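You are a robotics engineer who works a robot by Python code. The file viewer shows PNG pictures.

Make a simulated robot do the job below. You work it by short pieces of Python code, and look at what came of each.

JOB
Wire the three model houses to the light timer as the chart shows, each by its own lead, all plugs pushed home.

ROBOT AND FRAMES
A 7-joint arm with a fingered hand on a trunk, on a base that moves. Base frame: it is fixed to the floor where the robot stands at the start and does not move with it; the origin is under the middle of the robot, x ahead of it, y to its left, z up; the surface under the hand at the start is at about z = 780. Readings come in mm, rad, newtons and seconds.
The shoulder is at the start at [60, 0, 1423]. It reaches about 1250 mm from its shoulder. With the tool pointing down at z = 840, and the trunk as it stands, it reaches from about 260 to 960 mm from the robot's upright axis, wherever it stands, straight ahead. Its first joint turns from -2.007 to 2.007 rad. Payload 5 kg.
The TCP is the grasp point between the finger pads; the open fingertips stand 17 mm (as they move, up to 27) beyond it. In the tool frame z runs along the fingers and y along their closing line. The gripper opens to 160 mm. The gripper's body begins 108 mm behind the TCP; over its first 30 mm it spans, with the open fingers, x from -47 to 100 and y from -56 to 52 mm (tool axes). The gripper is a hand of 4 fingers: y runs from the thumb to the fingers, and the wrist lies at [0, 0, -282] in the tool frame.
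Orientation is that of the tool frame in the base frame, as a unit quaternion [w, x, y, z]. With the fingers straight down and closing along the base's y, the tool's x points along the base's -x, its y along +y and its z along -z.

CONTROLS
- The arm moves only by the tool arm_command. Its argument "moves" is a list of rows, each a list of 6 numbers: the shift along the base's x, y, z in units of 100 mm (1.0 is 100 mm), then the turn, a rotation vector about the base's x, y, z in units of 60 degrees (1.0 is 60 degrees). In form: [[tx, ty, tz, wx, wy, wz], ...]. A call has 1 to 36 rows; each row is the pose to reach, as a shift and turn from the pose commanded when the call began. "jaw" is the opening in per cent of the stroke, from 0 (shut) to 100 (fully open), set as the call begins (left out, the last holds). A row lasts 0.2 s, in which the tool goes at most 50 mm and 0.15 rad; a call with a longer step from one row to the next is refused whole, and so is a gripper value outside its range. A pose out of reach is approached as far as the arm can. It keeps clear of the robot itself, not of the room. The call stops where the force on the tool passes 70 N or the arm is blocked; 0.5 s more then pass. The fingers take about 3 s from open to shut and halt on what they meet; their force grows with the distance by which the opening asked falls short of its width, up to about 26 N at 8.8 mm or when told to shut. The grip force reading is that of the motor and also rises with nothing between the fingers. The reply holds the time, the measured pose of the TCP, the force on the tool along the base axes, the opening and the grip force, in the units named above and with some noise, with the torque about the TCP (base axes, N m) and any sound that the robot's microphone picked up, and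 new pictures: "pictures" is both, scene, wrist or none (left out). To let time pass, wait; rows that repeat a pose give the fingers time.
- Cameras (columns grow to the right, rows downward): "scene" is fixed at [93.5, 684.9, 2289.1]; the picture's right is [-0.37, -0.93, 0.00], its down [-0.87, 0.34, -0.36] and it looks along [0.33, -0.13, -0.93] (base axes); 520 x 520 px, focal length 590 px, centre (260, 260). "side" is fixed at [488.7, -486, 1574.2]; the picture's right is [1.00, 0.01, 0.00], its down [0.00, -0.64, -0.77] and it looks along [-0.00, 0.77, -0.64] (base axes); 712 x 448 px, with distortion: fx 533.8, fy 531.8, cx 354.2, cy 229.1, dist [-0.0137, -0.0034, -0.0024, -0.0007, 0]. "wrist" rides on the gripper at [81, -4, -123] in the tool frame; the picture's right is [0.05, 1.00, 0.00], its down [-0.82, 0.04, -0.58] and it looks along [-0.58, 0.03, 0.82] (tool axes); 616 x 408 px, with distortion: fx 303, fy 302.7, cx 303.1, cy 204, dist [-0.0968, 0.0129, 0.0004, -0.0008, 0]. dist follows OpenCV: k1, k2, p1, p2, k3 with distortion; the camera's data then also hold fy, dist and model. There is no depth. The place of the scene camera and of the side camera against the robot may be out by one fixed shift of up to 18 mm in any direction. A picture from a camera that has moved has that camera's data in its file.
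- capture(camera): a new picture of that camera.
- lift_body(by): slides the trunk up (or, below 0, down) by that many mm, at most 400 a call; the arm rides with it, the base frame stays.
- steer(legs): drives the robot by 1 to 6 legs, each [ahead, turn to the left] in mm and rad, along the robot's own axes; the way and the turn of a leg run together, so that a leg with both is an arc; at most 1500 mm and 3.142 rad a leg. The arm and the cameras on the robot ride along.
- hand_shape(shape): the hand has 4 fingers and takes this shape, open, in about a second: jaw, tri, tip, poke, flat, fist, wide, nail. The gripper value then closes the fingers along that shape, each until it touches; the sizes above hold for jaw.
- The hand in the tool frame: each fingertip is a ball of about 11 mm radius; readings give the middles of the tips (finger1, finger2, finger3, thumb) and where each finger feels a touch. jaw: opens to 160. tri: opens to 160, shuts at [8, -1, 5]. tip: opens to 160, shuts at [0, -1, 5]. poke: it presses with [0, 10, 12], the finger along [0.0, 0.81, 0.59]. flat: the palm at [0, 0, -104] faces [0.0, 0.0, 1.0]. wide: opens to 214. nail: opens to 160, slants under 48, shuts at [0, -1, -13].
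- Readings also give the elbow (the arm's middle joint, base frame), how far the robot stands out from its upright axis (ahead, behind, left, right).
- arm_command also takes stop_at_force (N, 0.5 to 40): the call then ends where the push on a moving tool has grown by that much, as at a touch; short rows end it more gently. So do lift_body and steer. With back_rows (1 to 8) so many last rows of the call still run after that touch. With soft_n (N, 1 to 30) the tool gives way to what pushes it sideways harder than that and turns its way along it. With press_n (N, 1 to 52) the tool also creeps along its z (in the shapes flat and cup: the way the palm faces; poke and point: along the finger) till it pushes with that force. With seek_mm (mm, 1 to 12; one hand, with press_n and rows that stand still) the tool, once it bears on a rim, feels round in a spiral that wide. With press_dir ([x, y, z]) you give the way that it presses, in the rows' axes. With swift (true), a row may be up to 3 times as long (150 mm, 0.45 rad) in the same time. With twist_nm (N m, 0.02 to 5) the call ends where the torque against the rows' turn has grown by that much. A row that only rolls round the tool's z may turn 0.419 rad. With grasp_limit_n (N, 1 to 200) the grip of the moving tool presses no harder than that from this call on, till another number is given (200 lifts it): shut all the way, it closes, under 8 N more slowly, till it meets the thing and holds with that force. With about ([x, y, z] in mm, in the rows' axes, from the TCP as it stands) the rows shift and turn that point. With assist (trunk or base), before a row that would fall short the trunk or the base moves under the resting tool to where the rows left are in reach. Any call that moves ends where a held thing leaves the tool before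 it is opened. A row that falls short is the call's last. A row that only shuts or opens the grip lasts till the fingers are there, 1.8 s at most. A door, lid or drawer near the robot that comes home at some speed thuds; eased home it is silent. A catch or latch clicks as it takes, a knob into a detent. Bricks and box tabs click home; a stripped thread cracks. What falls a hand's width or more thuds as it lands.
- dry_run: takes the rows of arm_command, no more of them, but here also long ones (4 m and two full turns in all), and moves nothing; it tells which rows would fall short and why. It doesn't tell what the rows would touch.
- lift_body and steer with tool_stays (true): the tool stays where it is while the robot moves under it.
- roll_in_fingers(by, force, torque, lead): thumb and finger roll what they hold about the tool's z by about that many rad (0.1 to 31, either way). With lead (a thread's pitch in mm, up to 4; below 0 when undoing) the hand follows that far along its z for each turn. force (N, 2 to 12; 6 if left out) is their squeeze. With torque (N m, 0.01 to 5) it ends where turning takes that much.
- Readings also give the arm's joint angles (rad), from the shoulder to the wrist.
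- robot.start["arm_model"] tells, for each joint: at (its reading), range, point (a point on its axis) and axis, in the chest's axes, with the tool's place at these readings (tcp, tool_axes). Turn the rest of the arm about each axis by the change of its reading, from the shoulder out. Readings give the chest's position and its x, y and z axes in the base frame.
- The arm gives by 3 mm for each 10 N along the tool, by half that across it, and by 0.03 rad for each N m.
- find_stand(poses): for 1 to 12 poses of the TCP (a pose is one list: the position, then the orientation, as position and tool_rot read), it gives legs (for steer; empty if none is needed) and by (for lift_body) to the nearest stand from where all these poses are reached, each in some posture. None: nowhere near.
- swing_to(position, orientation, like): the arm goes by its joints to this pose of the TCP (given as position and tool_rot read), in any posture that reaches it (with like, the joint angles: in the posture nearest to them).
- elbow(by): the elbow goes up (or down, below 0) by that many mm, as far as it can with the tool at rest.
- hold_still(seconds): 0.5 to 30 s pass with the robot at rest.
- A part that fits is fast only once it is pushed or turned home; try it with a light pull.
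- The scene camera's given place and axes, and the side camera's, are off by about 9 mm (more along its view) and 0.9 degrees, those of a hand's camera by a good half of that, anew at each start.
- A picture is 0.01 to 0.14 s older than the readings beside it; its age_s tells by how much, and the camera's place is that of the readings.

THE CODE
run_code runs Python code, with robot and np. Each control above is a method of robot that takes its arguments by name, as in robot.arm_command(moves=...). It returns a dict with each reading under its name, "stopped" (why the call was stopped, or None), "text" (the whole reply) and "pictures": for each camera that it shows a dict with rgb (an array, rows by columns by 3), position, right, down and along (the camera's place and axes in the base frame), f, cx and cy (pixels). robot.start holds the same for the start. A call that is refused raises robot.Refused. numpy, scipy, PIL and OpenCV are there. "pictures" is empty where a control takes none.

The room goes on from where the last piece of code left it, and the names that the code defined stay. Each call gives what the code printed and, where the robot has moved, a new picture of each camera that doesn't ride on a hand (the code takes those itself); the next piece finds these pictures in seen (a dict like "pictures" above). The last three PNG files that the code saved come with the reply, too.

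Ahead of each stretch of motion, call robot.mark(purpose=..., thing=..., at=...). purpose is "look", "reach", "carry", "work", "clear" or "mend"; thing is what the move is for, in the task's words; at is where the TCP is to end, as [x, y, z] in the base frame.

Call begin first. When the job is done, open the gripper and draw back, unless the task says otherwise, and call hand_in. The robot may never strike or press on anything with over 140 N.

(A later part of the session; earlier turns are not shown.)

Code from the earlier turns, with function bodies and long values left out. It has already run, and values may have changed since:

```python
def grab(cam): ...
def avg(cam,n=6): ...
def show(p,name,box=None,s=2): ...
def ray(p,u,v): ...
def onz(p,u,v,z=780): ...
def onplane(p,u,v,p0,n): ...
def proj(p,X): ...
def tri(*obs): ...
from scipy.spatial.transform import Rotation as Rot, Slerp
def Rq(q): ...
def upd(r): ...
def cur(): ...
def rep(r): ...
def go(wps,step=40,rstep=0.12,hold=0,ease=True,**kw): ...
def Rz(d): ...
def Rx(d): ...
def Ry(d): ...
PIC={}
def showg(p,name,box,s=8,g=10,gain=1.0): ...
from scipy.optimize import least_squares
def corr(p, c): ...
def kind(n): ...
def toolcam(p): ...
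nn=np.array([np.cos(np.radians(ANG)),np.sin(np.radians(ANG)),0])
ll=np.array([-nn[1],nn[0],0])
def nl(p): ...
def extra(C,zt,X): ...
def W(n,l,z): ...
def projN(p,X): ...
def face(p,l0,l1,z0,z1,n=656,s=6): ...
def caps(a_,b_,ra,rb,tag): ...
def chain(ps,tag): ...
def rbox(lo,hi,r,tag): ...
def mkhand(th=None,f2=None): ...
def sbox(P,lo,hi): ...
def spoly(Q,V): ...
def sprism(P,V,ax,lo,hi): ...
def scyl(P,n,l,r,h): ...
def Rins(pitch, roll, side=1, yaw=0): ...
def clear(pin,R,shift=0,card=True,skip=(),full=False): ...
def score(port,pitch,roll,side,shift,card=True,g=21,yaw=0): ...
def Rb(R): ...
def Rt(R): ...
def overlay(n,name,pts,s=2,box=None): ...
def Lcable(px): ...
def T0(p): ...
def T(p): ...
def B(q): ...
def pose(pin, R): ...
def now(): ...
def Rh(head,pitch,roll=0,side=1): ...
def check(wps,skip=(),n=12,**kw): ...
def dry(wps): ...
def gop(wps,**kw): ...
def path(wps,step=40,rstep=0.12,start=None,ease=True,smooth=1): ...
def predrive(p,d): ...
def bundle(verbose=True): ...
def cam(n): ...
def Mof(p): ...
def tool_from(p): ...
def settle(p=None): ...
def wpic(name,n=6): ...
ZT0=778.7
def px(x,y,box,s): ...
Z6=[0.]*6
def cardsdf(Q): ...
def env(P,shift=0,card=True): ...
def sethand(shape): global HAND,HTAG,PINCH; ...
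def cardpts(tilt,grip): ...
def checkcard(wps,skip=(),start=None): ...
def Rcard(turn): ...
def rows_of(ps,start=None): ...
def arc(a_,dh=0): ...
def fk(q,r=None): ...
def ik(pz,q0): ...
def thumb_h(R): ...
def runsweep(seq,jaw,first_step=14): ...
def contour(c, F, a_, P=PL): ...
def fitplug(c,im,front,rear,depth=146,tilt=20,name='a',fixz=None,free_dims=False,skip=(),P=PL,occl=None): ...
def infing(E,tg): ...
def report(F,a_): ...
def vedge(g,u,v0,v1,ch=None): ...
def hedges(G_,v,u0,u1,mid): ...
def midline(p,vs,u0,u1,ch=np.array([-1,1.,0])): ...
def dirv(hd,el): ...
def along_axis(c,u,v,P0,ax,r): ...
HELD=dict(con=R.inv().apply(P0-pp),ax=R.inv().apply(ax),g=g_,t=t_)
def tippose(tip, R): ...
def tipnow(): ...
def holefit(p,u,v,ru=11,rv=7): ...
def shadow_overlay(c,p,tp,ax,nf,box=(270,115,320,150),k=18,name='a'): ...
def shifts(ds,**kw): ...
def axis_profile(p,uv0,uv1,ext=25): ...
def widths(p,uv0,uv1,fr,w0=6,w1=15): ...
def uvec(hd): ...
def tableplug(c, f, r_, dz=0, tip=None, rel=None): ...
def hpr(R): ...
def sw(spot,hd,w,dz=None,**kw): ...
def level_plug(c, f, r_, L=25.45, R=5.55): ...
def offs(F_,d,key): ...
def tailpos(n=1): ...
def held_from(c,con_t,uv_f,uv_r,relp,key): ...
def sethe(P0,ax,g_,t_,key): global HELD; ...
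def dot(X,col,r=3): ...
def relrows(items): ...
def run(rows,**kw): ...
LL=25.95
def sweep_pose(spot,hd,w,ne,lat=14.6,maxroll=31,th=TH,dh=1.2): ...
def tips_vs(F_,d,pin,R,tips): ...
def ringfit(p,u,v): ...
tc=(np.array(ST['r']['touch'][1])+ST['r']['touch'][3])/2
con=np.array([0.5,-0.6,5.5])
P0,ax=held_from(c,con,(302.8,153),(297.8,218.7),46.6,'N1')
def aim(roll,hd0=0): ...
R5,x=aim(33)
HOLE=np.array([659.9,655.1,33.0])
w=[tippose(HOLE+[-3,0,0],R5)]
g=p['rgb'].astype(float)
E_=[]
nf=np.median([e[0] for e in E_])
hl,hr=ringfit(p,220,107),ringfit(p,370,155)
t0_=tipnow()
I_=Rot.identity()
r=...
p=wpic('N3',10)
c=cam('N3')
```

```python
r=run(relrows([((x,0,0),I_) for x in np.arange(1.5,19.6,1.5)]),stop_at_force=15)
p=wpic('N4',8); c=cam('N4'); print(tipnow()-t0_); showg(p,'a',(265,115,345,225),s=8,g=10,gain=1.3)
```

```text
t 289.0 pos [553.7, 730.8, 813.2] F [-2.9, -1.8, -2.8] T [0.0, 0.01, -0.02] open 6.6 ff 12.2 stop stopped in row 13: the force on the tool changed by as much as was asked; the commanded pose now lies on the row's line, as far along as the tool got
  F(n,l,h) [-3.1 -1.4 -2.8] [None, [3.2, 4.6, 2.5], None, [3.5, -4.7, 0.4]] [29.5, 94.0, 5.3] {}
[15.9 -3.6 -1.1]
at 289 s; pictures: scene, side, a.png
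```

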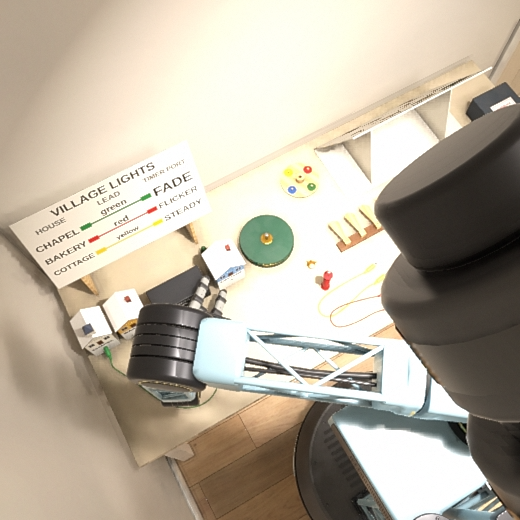

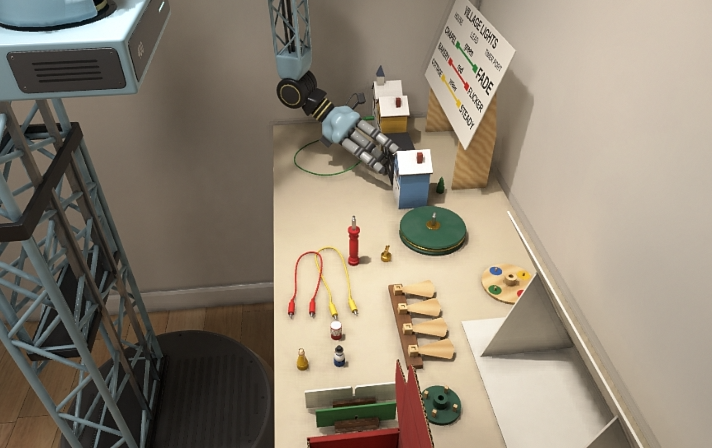

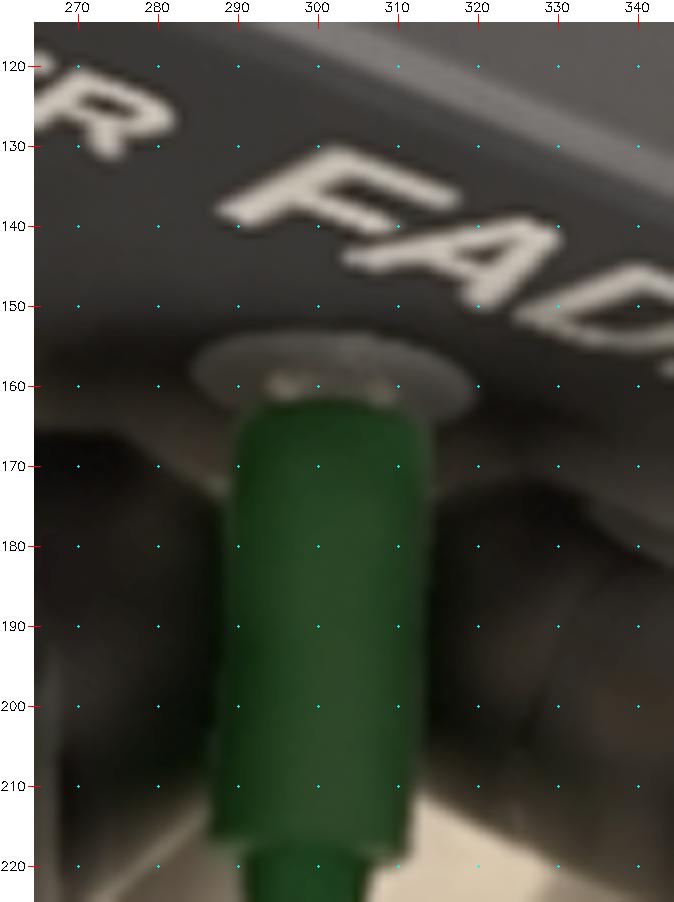

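```python
pin,R=now(); print(pin,hpr(R)); g=p['rgb'].astype(float)
E_=[]
for u in (170,185,200,215):
    v0=int(round(np.interp(u,[145,215],[120,141]))); E_.append(T(onz(c,u,vedge(g,u,v0-8,v0+9),ZT0)))
print(np.round(E_,1).tolist(),T(onplane(c,302,159.6,B((659.7,0,0)),nn)))
tgt=np.array([625.5,655.4,32.9]); robot.mark(purpose="mend",thing="green plug in the FADE port, grip behind its body",at=[float(x) for x in pose(tgt,R)[0]])
dd=tgt-pin; r=run(relrows([((-0.8,0,0),I_)]*2+[(dd*s+np.array([0,0,0]),I_) for s in(0.2,0.45,0.7,0.9,1,1)]),jaw=10,stop_at_force=10)
p=wpic('N5',8); c=cam('N5'); print(now()[0]); showg(p,'a',(265,105,345,225),s=8,g=10,gain=1.3); show(p,'w')
```

```text
[644.8 653.8  31.4] [ 2.8 44.8 33.1]
[[671.7, 712.4, 0.0], [674.3, 705.5, 0.0], [670.3, 697.1, 0.0], [671.1, 689.1, 0.0]] [659.7 656.3  35. ]
t 292.2 pos [535.0, 732.7, 817.8] F [-0.9, 0.6, -0.3] T [-0.01, 0.0, 0.01] open 15.6 ff 0.1 stop None
  F(n,l,h) [-0.8  0.7 -0.3] None [30.6, 121.7, -12.1] {}
[625.4 655.5  34.2]
at 292 s; pictures: scene, side, a.png, w.png
```

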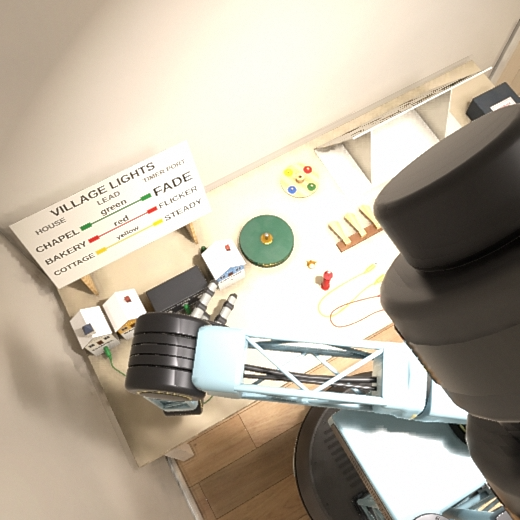

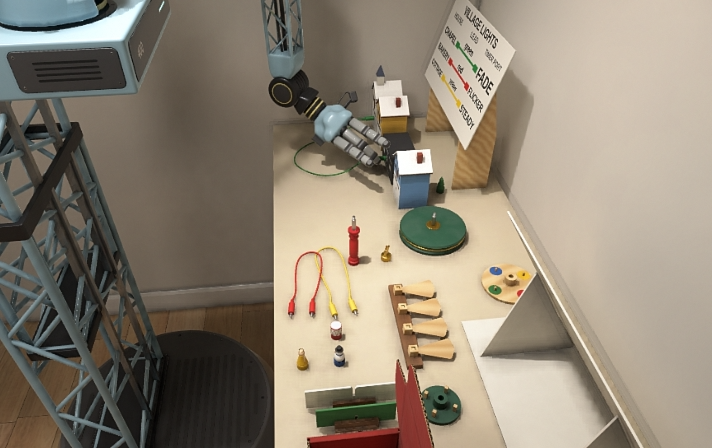

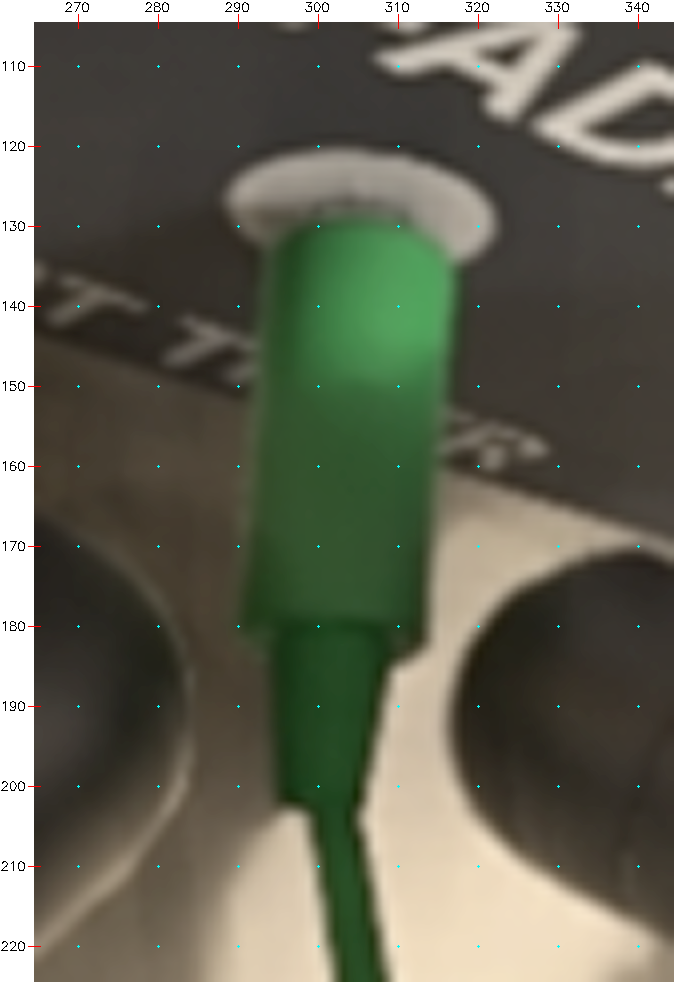

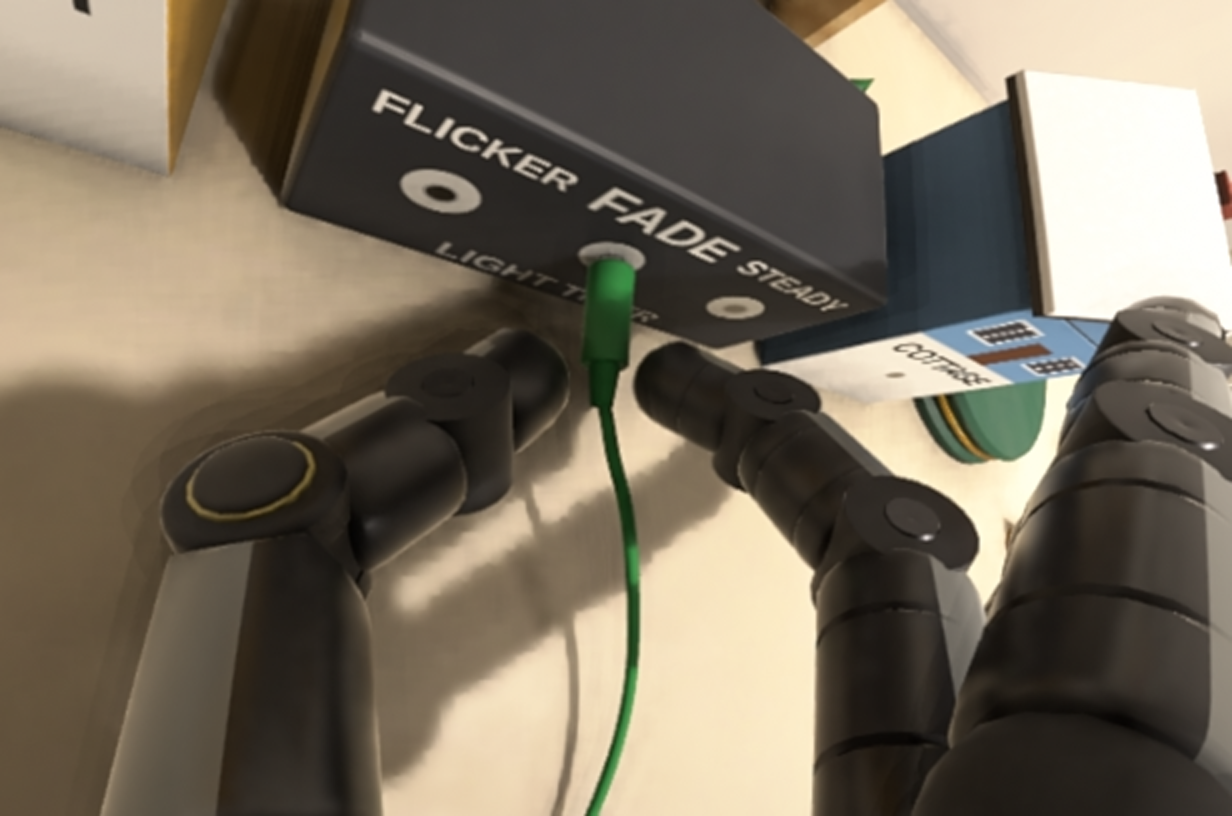

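```python
g=p['rgb'].astype(float); E_=[]
for u in (170,185,200,212,325,335):
    v0=int(round(np.interp(u,[143,343],[103,169.5]))); E_.append(T(onz(c,u,vedge(g,u,v0-5,v0+6),ZT0)))
print(np.round(E_,1).tolist()); nf=np.median([e[0] for e in E_]); H_=T(onplane(c,305.3,128.5,B((nf,0,0)),nn)); print('hole',H_,'pinch',now()[0])
P0=B(H_); print('gap',along_axis(c,305.6,128.7,P0,nn,5.7),'rear',along_axis(c,301.6,179.3,P0,nn,5.7),'relief',along_axis(c,300.3,202.5,P0,nn,2.8),'axis px at pinch',proj(c,P0-34*nn))
offs(*level_plug(c,(305.6,128.7),(301.6,179.3),L=25.8,R=5.7),'N5')
```

```text
[[659.6, 714.7, 0.0], [659.6, 707.1, 0.0], [659.6, 699.2, 0.0], [659.6, 692.5, 0.0], [659.3, 613.6, 0.0], [656.4, 604.4, 0.0]]
hole [659.6 654.4  33. ] pinch [625.4 655.5  34.2]
gap -2.856738018360565 rear -29.100339184626222 relief -39.783052701432254 axis px at pinch [300.2 192.1]
N5 front [655.6 655.5  35. ] hd 0.1 g 30.2 up 0.7 y 0.5 off(table) [ 0.  -0.   0.8]
at 292 s; pictures: none, as the robot has not moved
```

```python
r=run([Z6]*2,jaw=0,grasp_limit_n=18); print(r['fingertips'])
p=wpic('N6',4); showg(p,'b',(265,105,345,225),s=8,g=10,gain=1.3); t0_=now()[0]
tc=(np.array(r['touch'][1])+r['touch'][3])/2; ft=(np.array(r['fingertips'][1])+r['fingertips'][3])/2; u_=(tc-ft)@np.array([0.71,0,-0.70]); print('u',u_)
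if abs(u_)<2.0:
    robot.mark(purpose="work",thing="push the green plug home in the FADE port",at=[float(x) for x in cur()[0]+5*nn])
    r=run(relrows([((x,0,0),I_) for x in np.arange(1.5,18.1,1.5)]),stop_at_force=22)
    p=wpic('N7',8); c=cam('N7'); print(now()[0]-t0_); showg(p,'a',(265,105,345,225),s=8,g=10,gain=1.3)
```

```text
t 293.7 pos [533.2, 730.6, 816.2] F [-2.8, -4.0, 0.4] T [-0.03, 0.03, -0.05] open 2.6 ff 0.1 stop None
  F(n,l,h) [-1.8 -1.5  0.1] None [29.4, 105.9, -1.9] {}
[[29.4, 105.9, -1.9], [0.3, 4.7, 2.8], [-30.2, 107.9, -3.1], [0.3, -11.1, 1.4]]
Traceback (most recent call last):
  File "code125", line 3, in <module>
    tc=(np.array(r['touch'][1])+r['touch'][3])/2; ft=(np.array(r['fingertips'][1])+r['fingertips'][3])/2; u_=(tc-ft)@np.array([0.71,0,-0.70]); print('u',u_)
                 ~^^^^^^^^^
KeyError: 'touch'
at 294 s; pictures: scene, side, b.png
```

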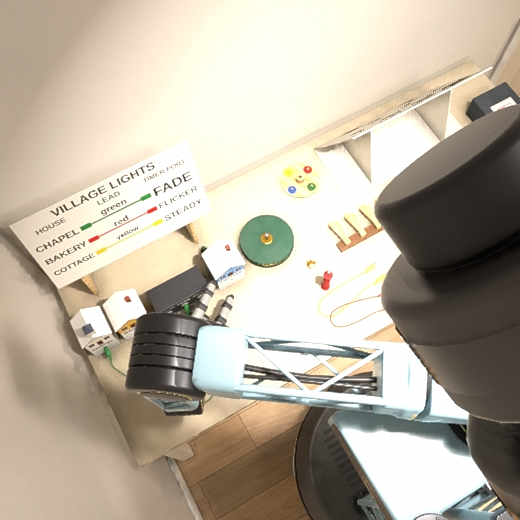

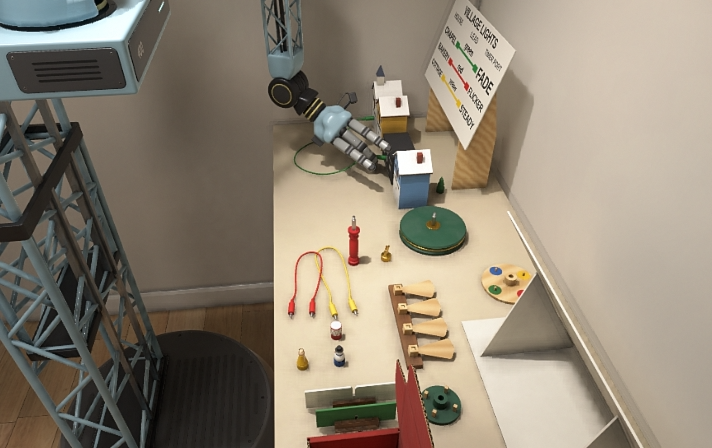

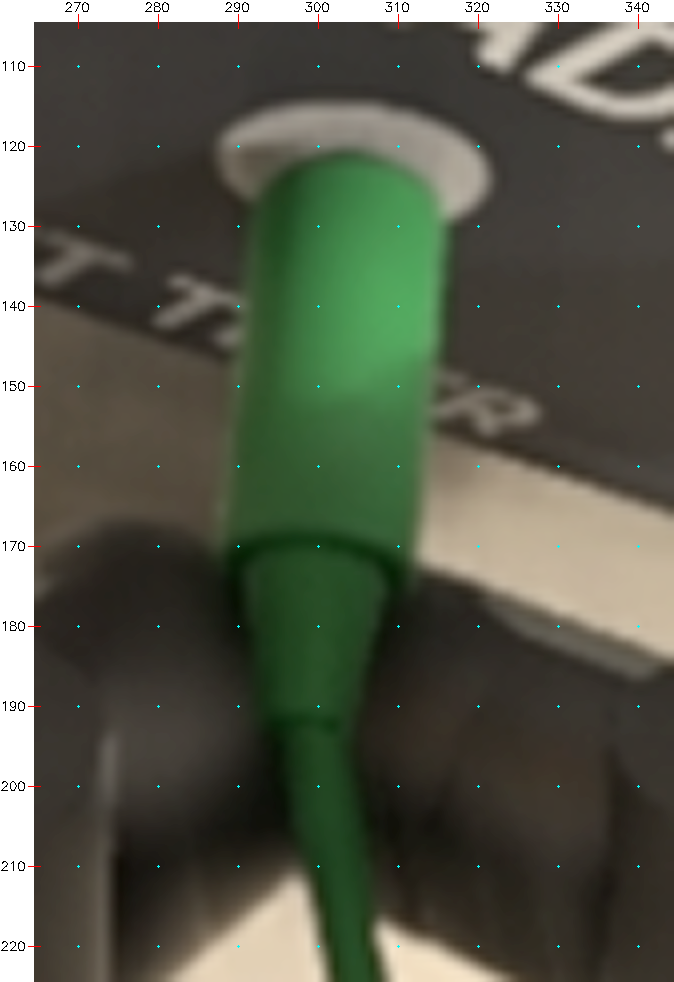

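```python
robot.mark(purpose="mend",thing="green plug in the FADE port, pinch its body again",at=[float(x) for x in cur()[0]+11*nn])
r=run(relrows([((0,0,0),I_)]*3+[((x,0,0),I_) for x in (2,4.5,7,9,9)]),jaw=10,stop_at_force=8)
p=wpic('N8',8); c=cam('N8'); print(now()[0]); showg(p,'a',(265,115,345,235),s=8,g=10,gain=1.3)
```

```text
t 297.6 pos [544.6, 733.6, 816.7] F [0.8, -0.2, -0.3] T [0.0, 0.0, -0.04] open 16.4 ff 0.0 stop None
  F(n,l,h) [ 0.8 -0.3 -0.3] None [29.6, 123.5, -15.8] {}
[635.7 655.9  35.1]
at 298 s; pictures: scene, side, a.png
```

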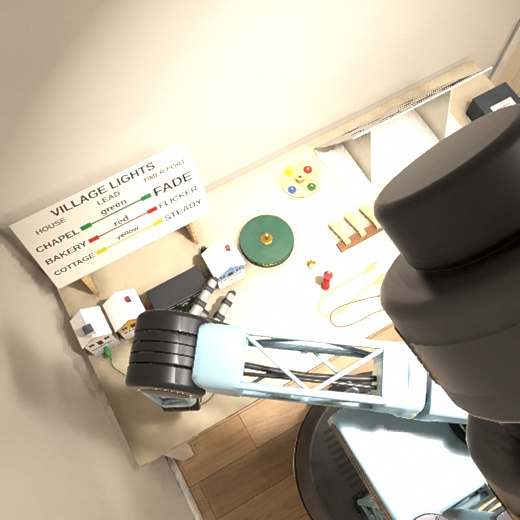

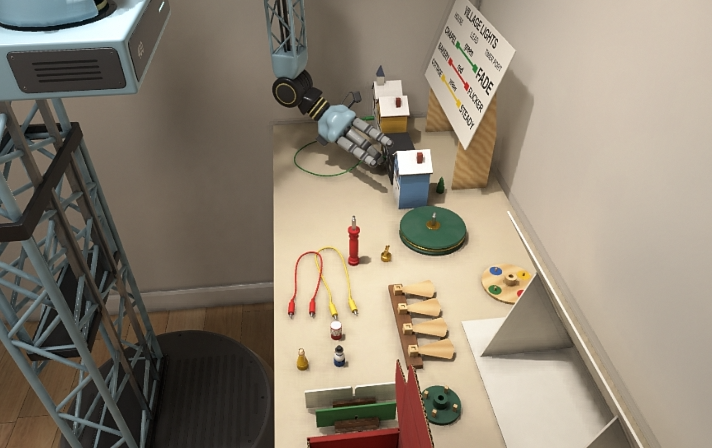

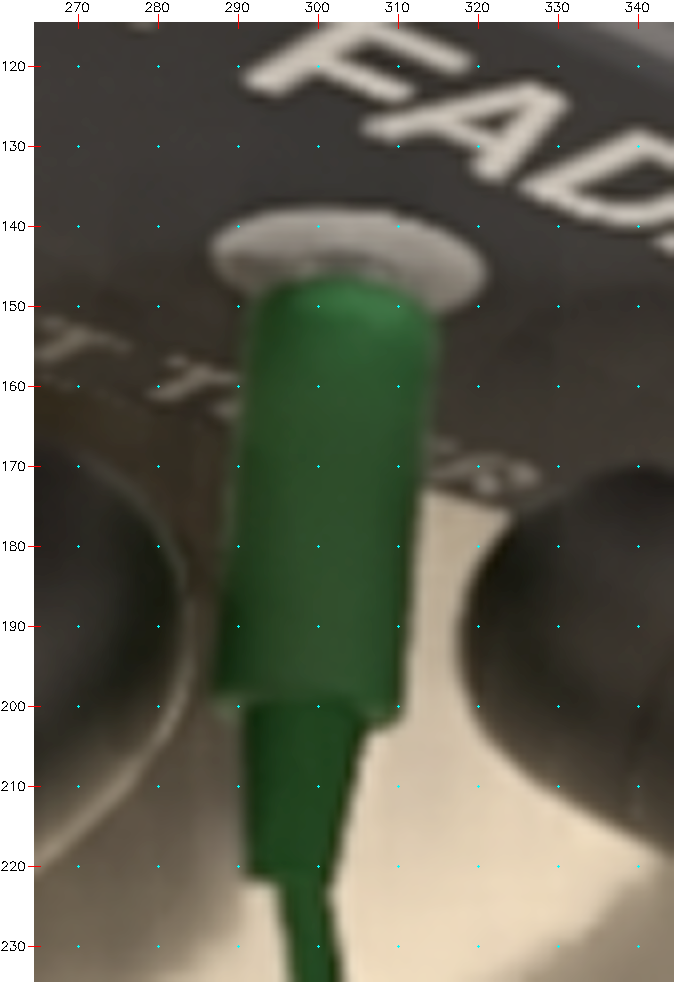

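```python
g=p['rgb'].astype(float); E_=[]
for u in (170,185,200,212,317):
    v0=int(round(np.interp(u,[143,320],[118,175]))); E_.append(T(onz(c,u,vedge(g,u,v0-7,v0+8),ZT0)))
print(np.round(E_,1).tolist()); nf=np.median([e[0] for e in E_]); H_=T(onplane(c,304,144.9,B((nf,0,0)),nn)); print('hole',H_,'pinch',now()[0])
offs(*level_plug(c,(303.3,146.3),(298.8,198.3),L=25.8,R=5.7),'N8')
def uoff(r):
    tc=(np.array(r['touch'][1])+r['touch'][3])/2; ft=(np.array(r['fingertips'][1])+r['fingertips'][3])/2; return round(float((tc-ft)@np.array([0.71,0,-0.70])),1)
upv=np.array([0,np.sin(np.radians(33)),np.cos(np.radians(33))]); lf=np.array([0,np.cos(np.radians(33)),-np.sin(np.radians(33))])
r=run(relrows([(1.0*upv+0.5*lf+[0.5,0,0],I_)]*3),jaw=0,grasp_limit_n=24); print(r['fingertips'],uoff(r))
p=wpic('N9',6); showg(p,'a',(265,115,345,235),s=8,g=10,gain=1.3)
```

```text
[[661.0, 713.4, 0.0], [661.1, 705.8, 0.0], [661.0, 697.9, 0.0], [661.0, 691.3, 0.0], [660.9, 619.8, 0.0]]
hole [661.  654.4  33.4] pinch [635.7 655.9  35.1]
N8 front [656.7 656.1  35.4] hd 359.5 g 21.0 up 0.5 y -0.1 off(table) [0.  0.4 0.4]
t 298.7 pos [544.4, 733.6, 817.1] F [1.5, -0.9, 0.4] T [0.02, -0.05, -0.06] open 7.8 ff 23.9 stop None
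  F(n,l,h) [ 0.1 -0.5  0.3] [None, [2.4, 4.5, 4.4], None, [0.4, -6.1, 1.7]] [29.8, 118.3, -8.5] {}
[[29.8, 118.3, -8.5], [-0.2, 12.0, 5.3], [-29.7, 117.8, -9.0], [0.3, -15.2, 3.2]] 1.8
at 299 s; pictures: scene, side, a.png
```

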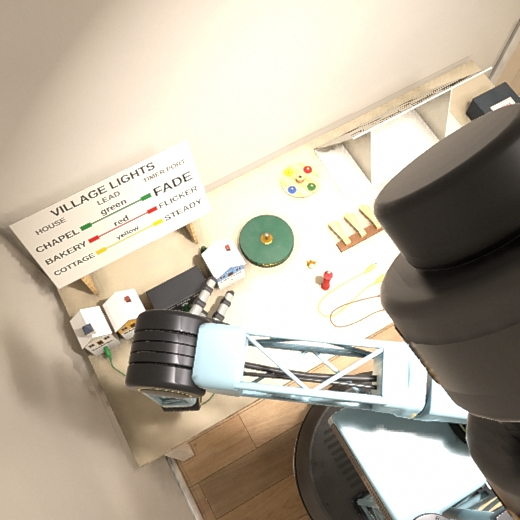

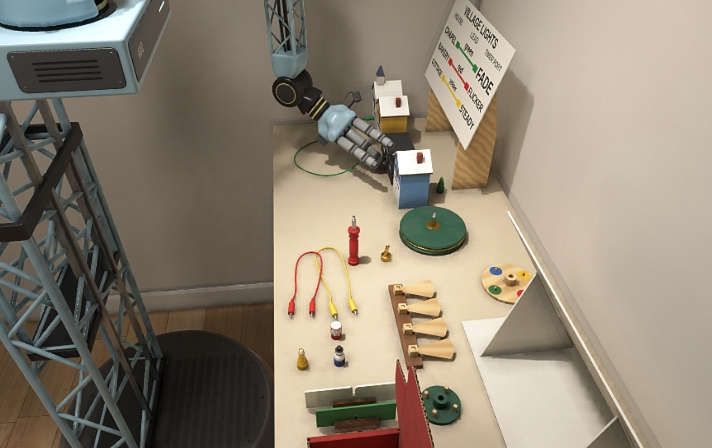

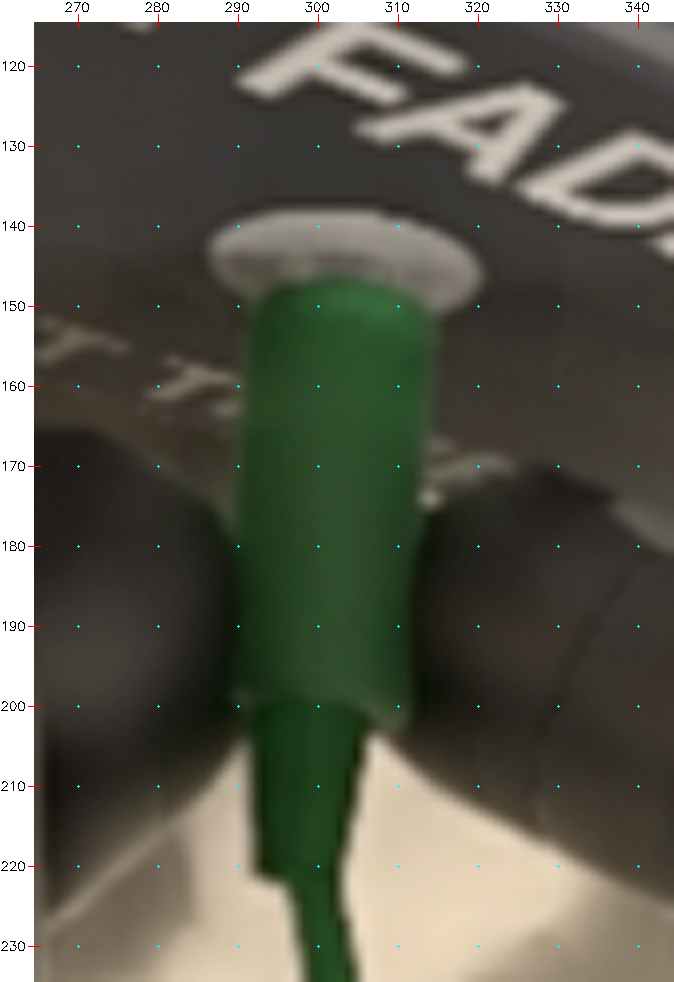

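```python
robot.mark(purpose="work",thing="push the green plug home in the FADE port",at=[float(x) for x in cur()[0]+4*nn]); t0_=now()[0]
r=run(relrows([(np.array([x,0,0])+0.08*x*upv,I_) for x in np.arange(1.5,16.6,1.5)]),stop_at_force=20); print(uoff(r) if r.get('touch') else None)
p=wpic('N10',8); c=cam('N10'); print(now()[0]-t0_); showg(p,'a',(265,115,345,235),s=8,g=10,gain=1.3)
```

```text
t 301.3 pos [548.1, 734.1, 817.2] F [-3.6, -2.6, -1.0] T [0.01, 0.0, -0.04] open 7.2 ff 23.8 stop stopped in row 10: the force on the tool changed by as much as was asked; the commanded pose now lies on the row's line, as far along as the tool got
  F(n,l,h) [-3.9 -2.1 -1. ] [None, [1.6, 6.2, 3.3], None, [0.3, -5.4, 1.8]] [29.8, 98.7, 3.0] {'heard': 'snap'}
1.8
[ 4.1 -0.1 -0.4]
at 301 s; pictures: scene, side, a.png
```

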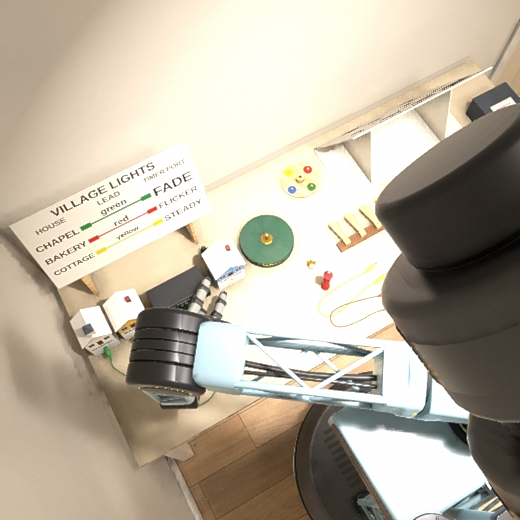

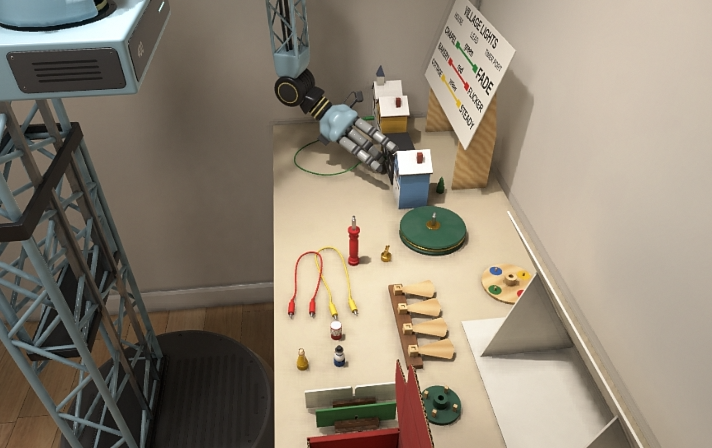

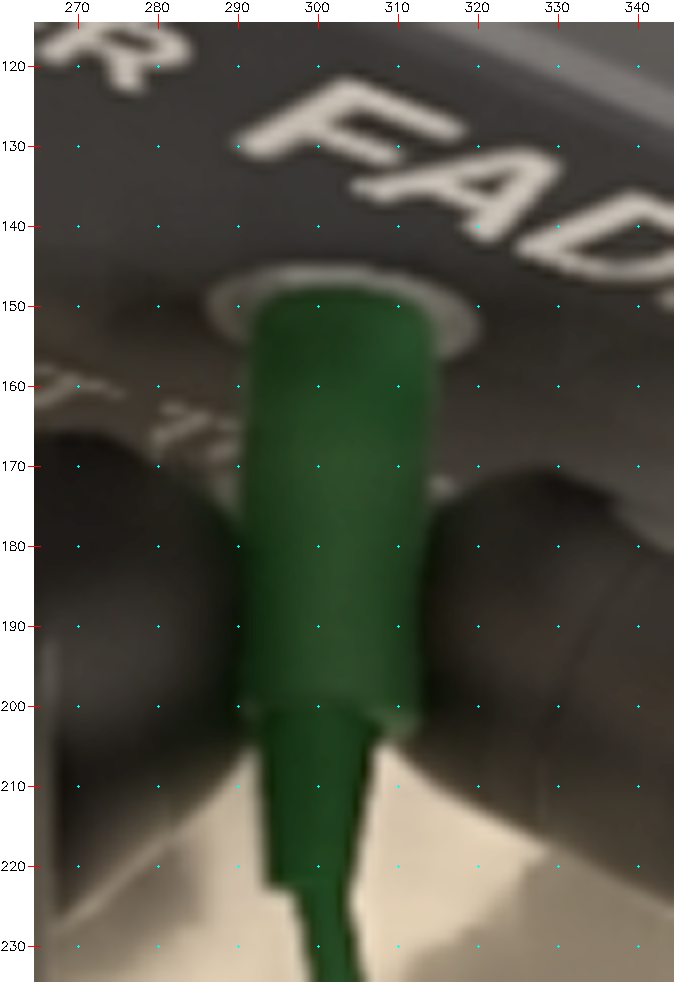

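```python
robot.mark(purpose="work",thing="light pull on the green plug in the FADE port",at=[float(x) for x in cur()[0]-1*nn])
r=run(relrows([((-x_,0,0),I_) for x_ in (1.2,2.4,3.3,4.0,4.0,4.0,4.0)]),stop_at_force=9)
p=wpic('N11',6); showg(p,'a',(265,115,345,195),s=8,g=10,gain=1.3)
PIC['D8']=avg('side',6); showg(PIC['D8'],'b',(275,235,375,335),s=9,g=10)
```

```text
t 302.8 pos [547.1, 732.9, 818.0] F [4.4, -0.7, 0.3] T [-0.01, -0.03, -0.03] open 6.8 ff 24.2 stop None
  F(n,l,h) [ 4.5 -1.3  0.2] [None, [2.1, 5.8, 3.3], None, [0.8, -6.1, 1.6]] [29.8, 98.7, 3.0] {}
at 303 s; pictures: scene, side, a.png, b.png
```

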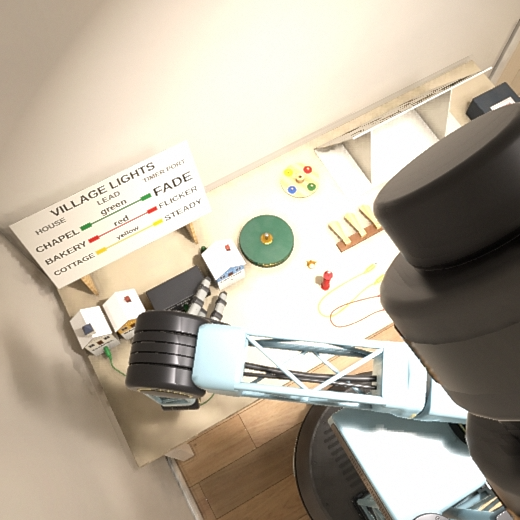

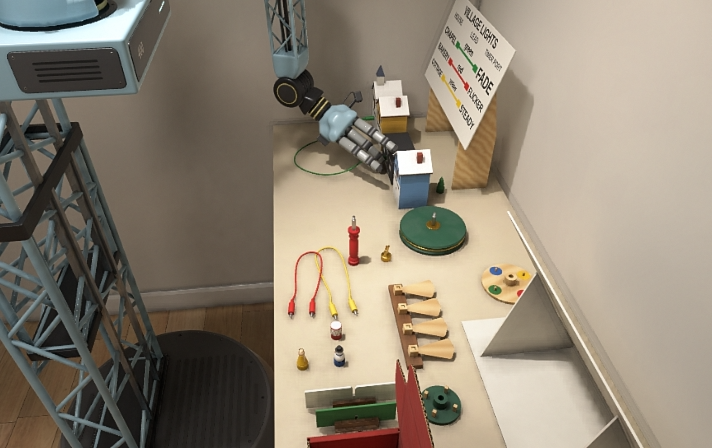

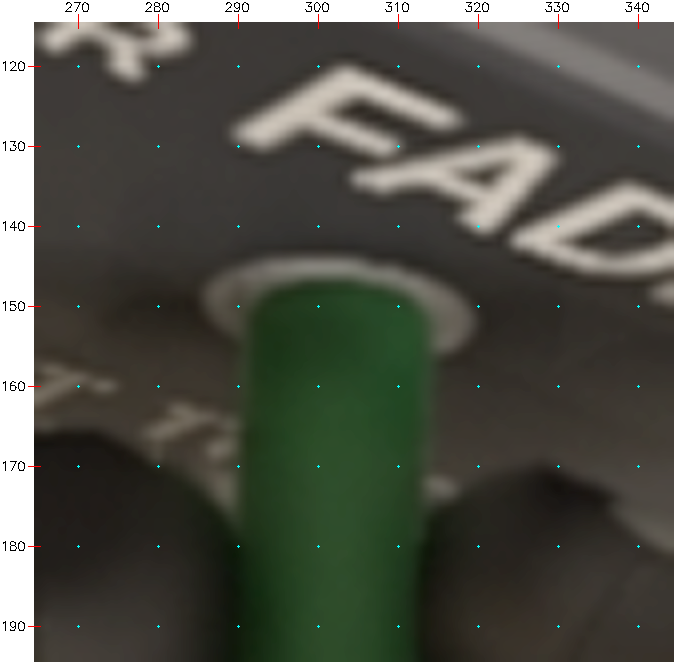

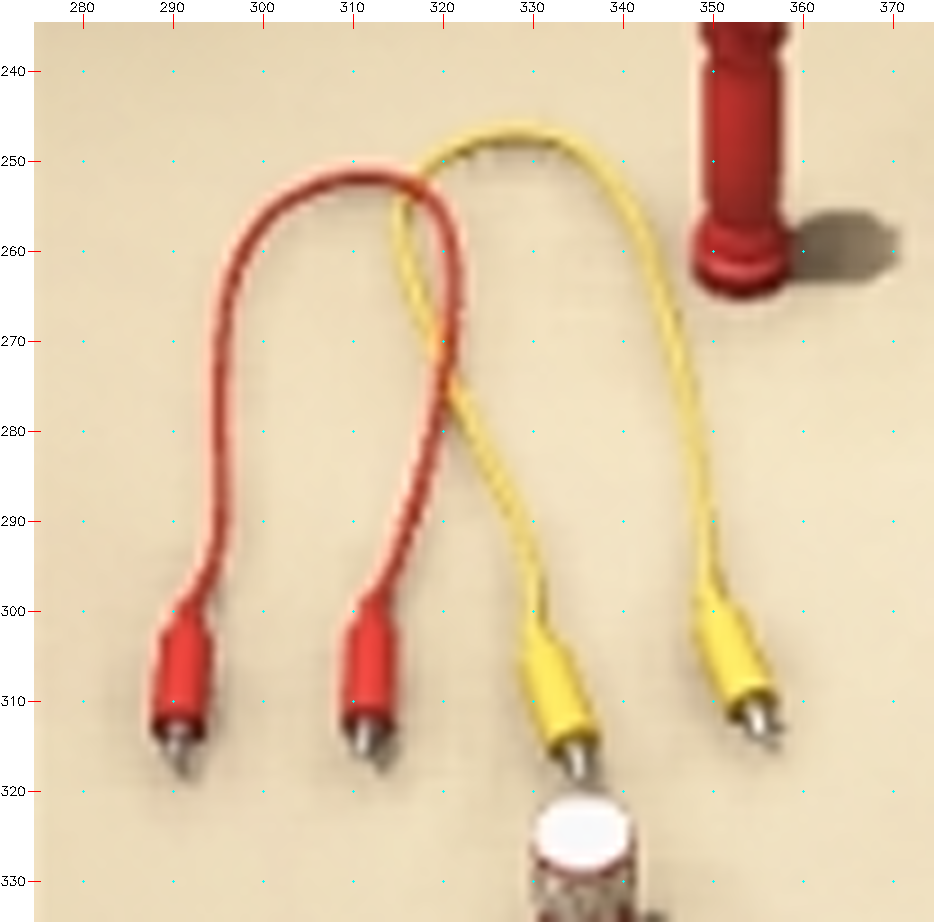

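```python
a,b=[T(onz(cam('D8'),*uv,ZT0+5.7)) for uv in[(291.2,303),(290.5,312.5)]]; print(a,b); sp=a+(b-a)*0.2
pin,R=now(); x=hpr(R)
wR=[(pin+[-26,14,36],Rh(0,46,29)),((520,590,150),Rh(325,48,12)),((415,340,150),Rh(278,50,0)),((sp[0]+1,sp[1]+18,75),Rh(268,50,-2)),((sp[0]+1,sp[1],42),Rh(267,50,-2))]
print(check(wR[1:],start=pose(*wR[0])),dry(wR))
robot.mark(purpose='clear',thing='green plug in the FADE port',at=[float(v) for v in pose(*wR[0])[0]])
ps=[pose(pin+[1.5,0,0],R)]*2+path([pose(pin+[-5,6,10],R),pose(*wR[0])],step=14,start=cur(),ease=False)
r=run(rows_of(ps),jaw=13,stop_at_force=10)
if not r['stopped'] and check(wR[1:])[0][0]>15:
    robot.mark(purpose='reach',thing='red lead, first plug',at=[float(v) for v in pose((361,sp[1],7),Rh(252,50,-31))[0]])
    r=gop(wR[1:],step=38,hold=1); print(r['joint angles'])
    p=wpic('R1',6); print(now()[0]); show(p,'w',s=2); showg(p,'a',(235,115,375,265),7)
```

```text
[394.3 196.    5.7] [392.3 171.3   5.7]
((29.6, 'table', 'thumb'), [395.0, 191.0, 42.0]) every row is in reach
fingertips at the last pose, as now bent (base frame): [[267.0, 216.0, 844.0], [353.0, 240.0, 822.0], [270.0, 255.0, 797.0], [380.0, 245.0, 825.0]]
t 305.5 pos [517.6, 744.9, 854.0] F [-0.2, 0.1, -0.4] T [0.04, 0.02, -0.01] open 22.9 ff 0.0 stop None
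  F(n,l,h) [-0.2  0.1 -0.4] None [30.4, 124.7, -15.2] {}
t 310.0 pos [366.5, 244.2, 824.4] F [0.2, 0.7, -0.2] T [0.01, -0.02, 0.01] open 22.9 ff 0.0 stop None
  pinch [395.4 191.6  42.4]
[-0.574, 1.492, -0.188, 2.18, -1.585, 0.525, -0.824]
[393.5 189.9  42. ]
at 310 s; pictures: scene, side, w.png, a.png
```

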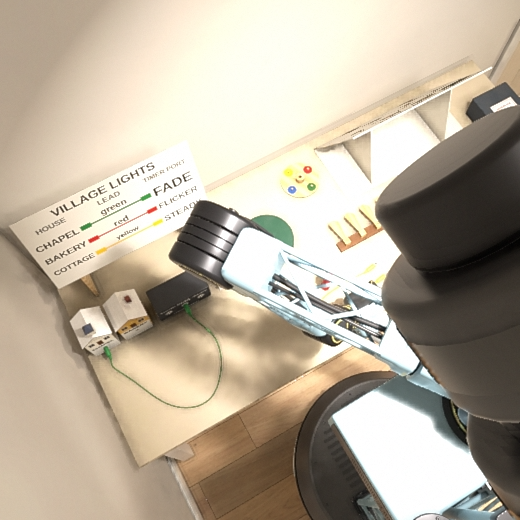

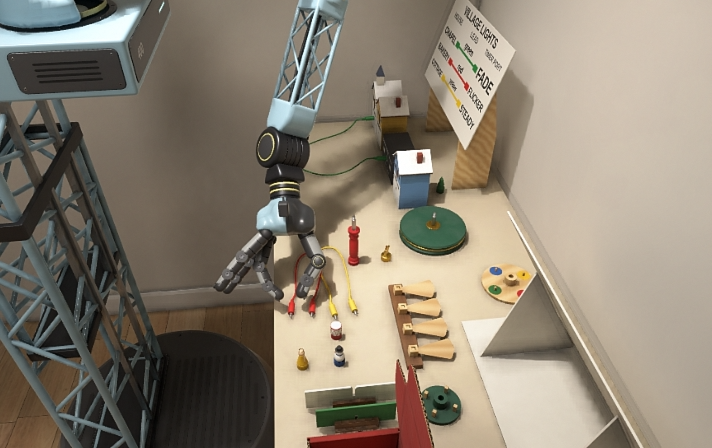

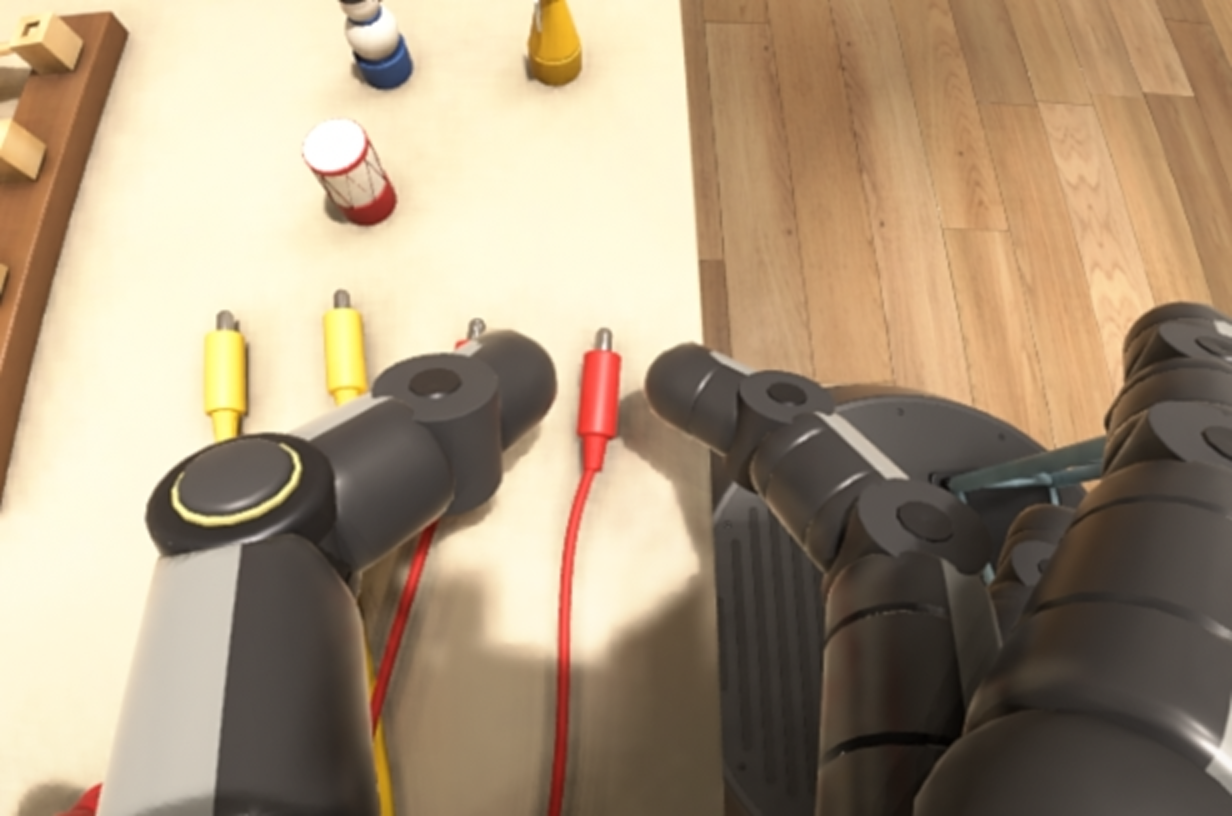

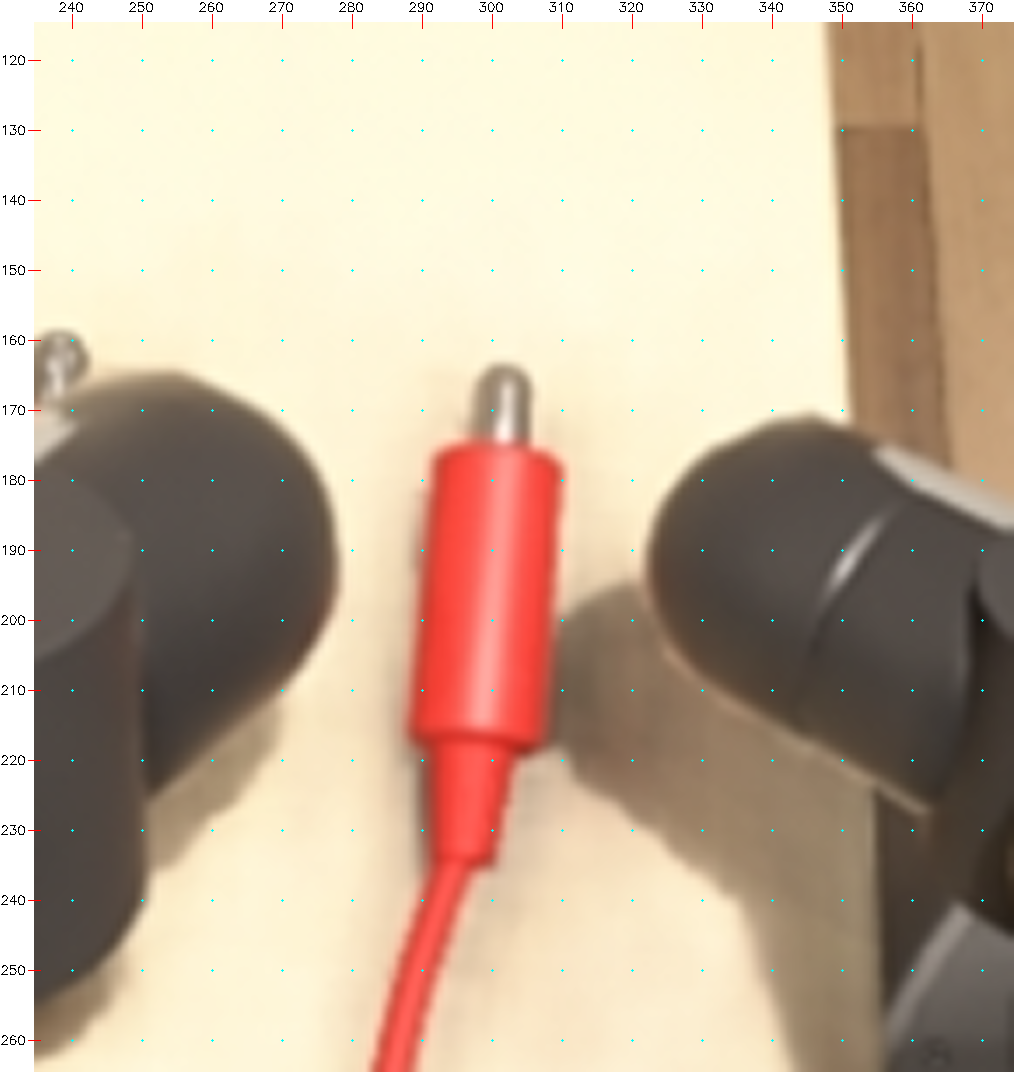

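```python
c=cam('R1'); F_,d=level_plug(c,(301,174.4),(297.7,215.8),L=LL,R=5.7); offs(F_,d,'R1'); DZ=float(np.clip(F_[2]-5.7,-1,2))*0.5+0.7
ed=[T(onz(c,*uv,ZT0+DZ)) for uv in[(348,116),(351.3,170),(355,240)]]; print(ed,DZ); NE=ed[1][0]
F_,_,_,hd0=tableplug(c,(301,174.4),(297.7,215.8),DZ); sp0=F_-22*d; print(sp0,hd0)
mv=np.array([np.cos(np.radians(176)),np.sin(np.radians(176)),0]); u=uvec(hd0); L=sp0[0]-(NE+10)
seq=[sw(sp0+3*u,hd0,20,dh=1.6,lat=14.6)]+[sw(sp0+s*mv,hd,w,dh=1.6,lat=14.4) for s,w,hd in zip(np.linspace(0,L,6),[17,15.5,15.5,15.5,15.5,15.5],np.linspace(hd0,hd0-12,6))]
for s in seq: print(s[0],s[2],clear(s[0]-[0,0,DZ],s[1]))
r=runsweep(seq,10,first_step=10)
p=wpic('R2',4); print(now()[0],hpr(now()[1])); showg(p,'a',(225,105,385,265),6)
```

```text
R1 front [392.5 168.5   3.1] hd 265.0 g 21.4 up -38.9 y 0.2 off(table) [  0.9  -0.1 -38.9]
[array([359.6, 122.8,   0.2]), array([359.8, 162.5,   0.2]), array([360.1, 207.9,   0.2])] 0.19999999999999996
[394.5 191.3   5.8] 265.0
[390.  190.8  15.6] 1.5 (2.9, 'table', 'thumb')
[388.3 191.   15.7] 1.5 (2.9, 'table', 'thumb')
[384.2 191.5  15.5] 2.0 (2.9, 'table', 'thumb')
[379.2 192.   15.5] 2.0 (2.9, 'table', 'thumb')
[374.3 192.6  15.5] 2.0 (2.9, 'table', 'thumb')
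[369.7 193.1  12.6] 9.0 (0.4, 'table', 'f2')
[365.4 193.5   9.8] 15.5 (0.3, 'table', 'f2')
t 312.9 pos [338.8, 242.3, 792.4] F [-0.4, 0.1, 0.2] T [0.0, -0.03, 0.0] open 16.3 ff 0.1 stop None
None [[30.3, 125.1, -14.8], [0.7, 18.7, 6.3], [-30.0, 124.9, -14.9], [0.5, -21.3, 2.9]]
[364.6 194.3  10.7] [252.9  50.2 -15.4]
at 313 s; pictures: scene, side, a.png
```

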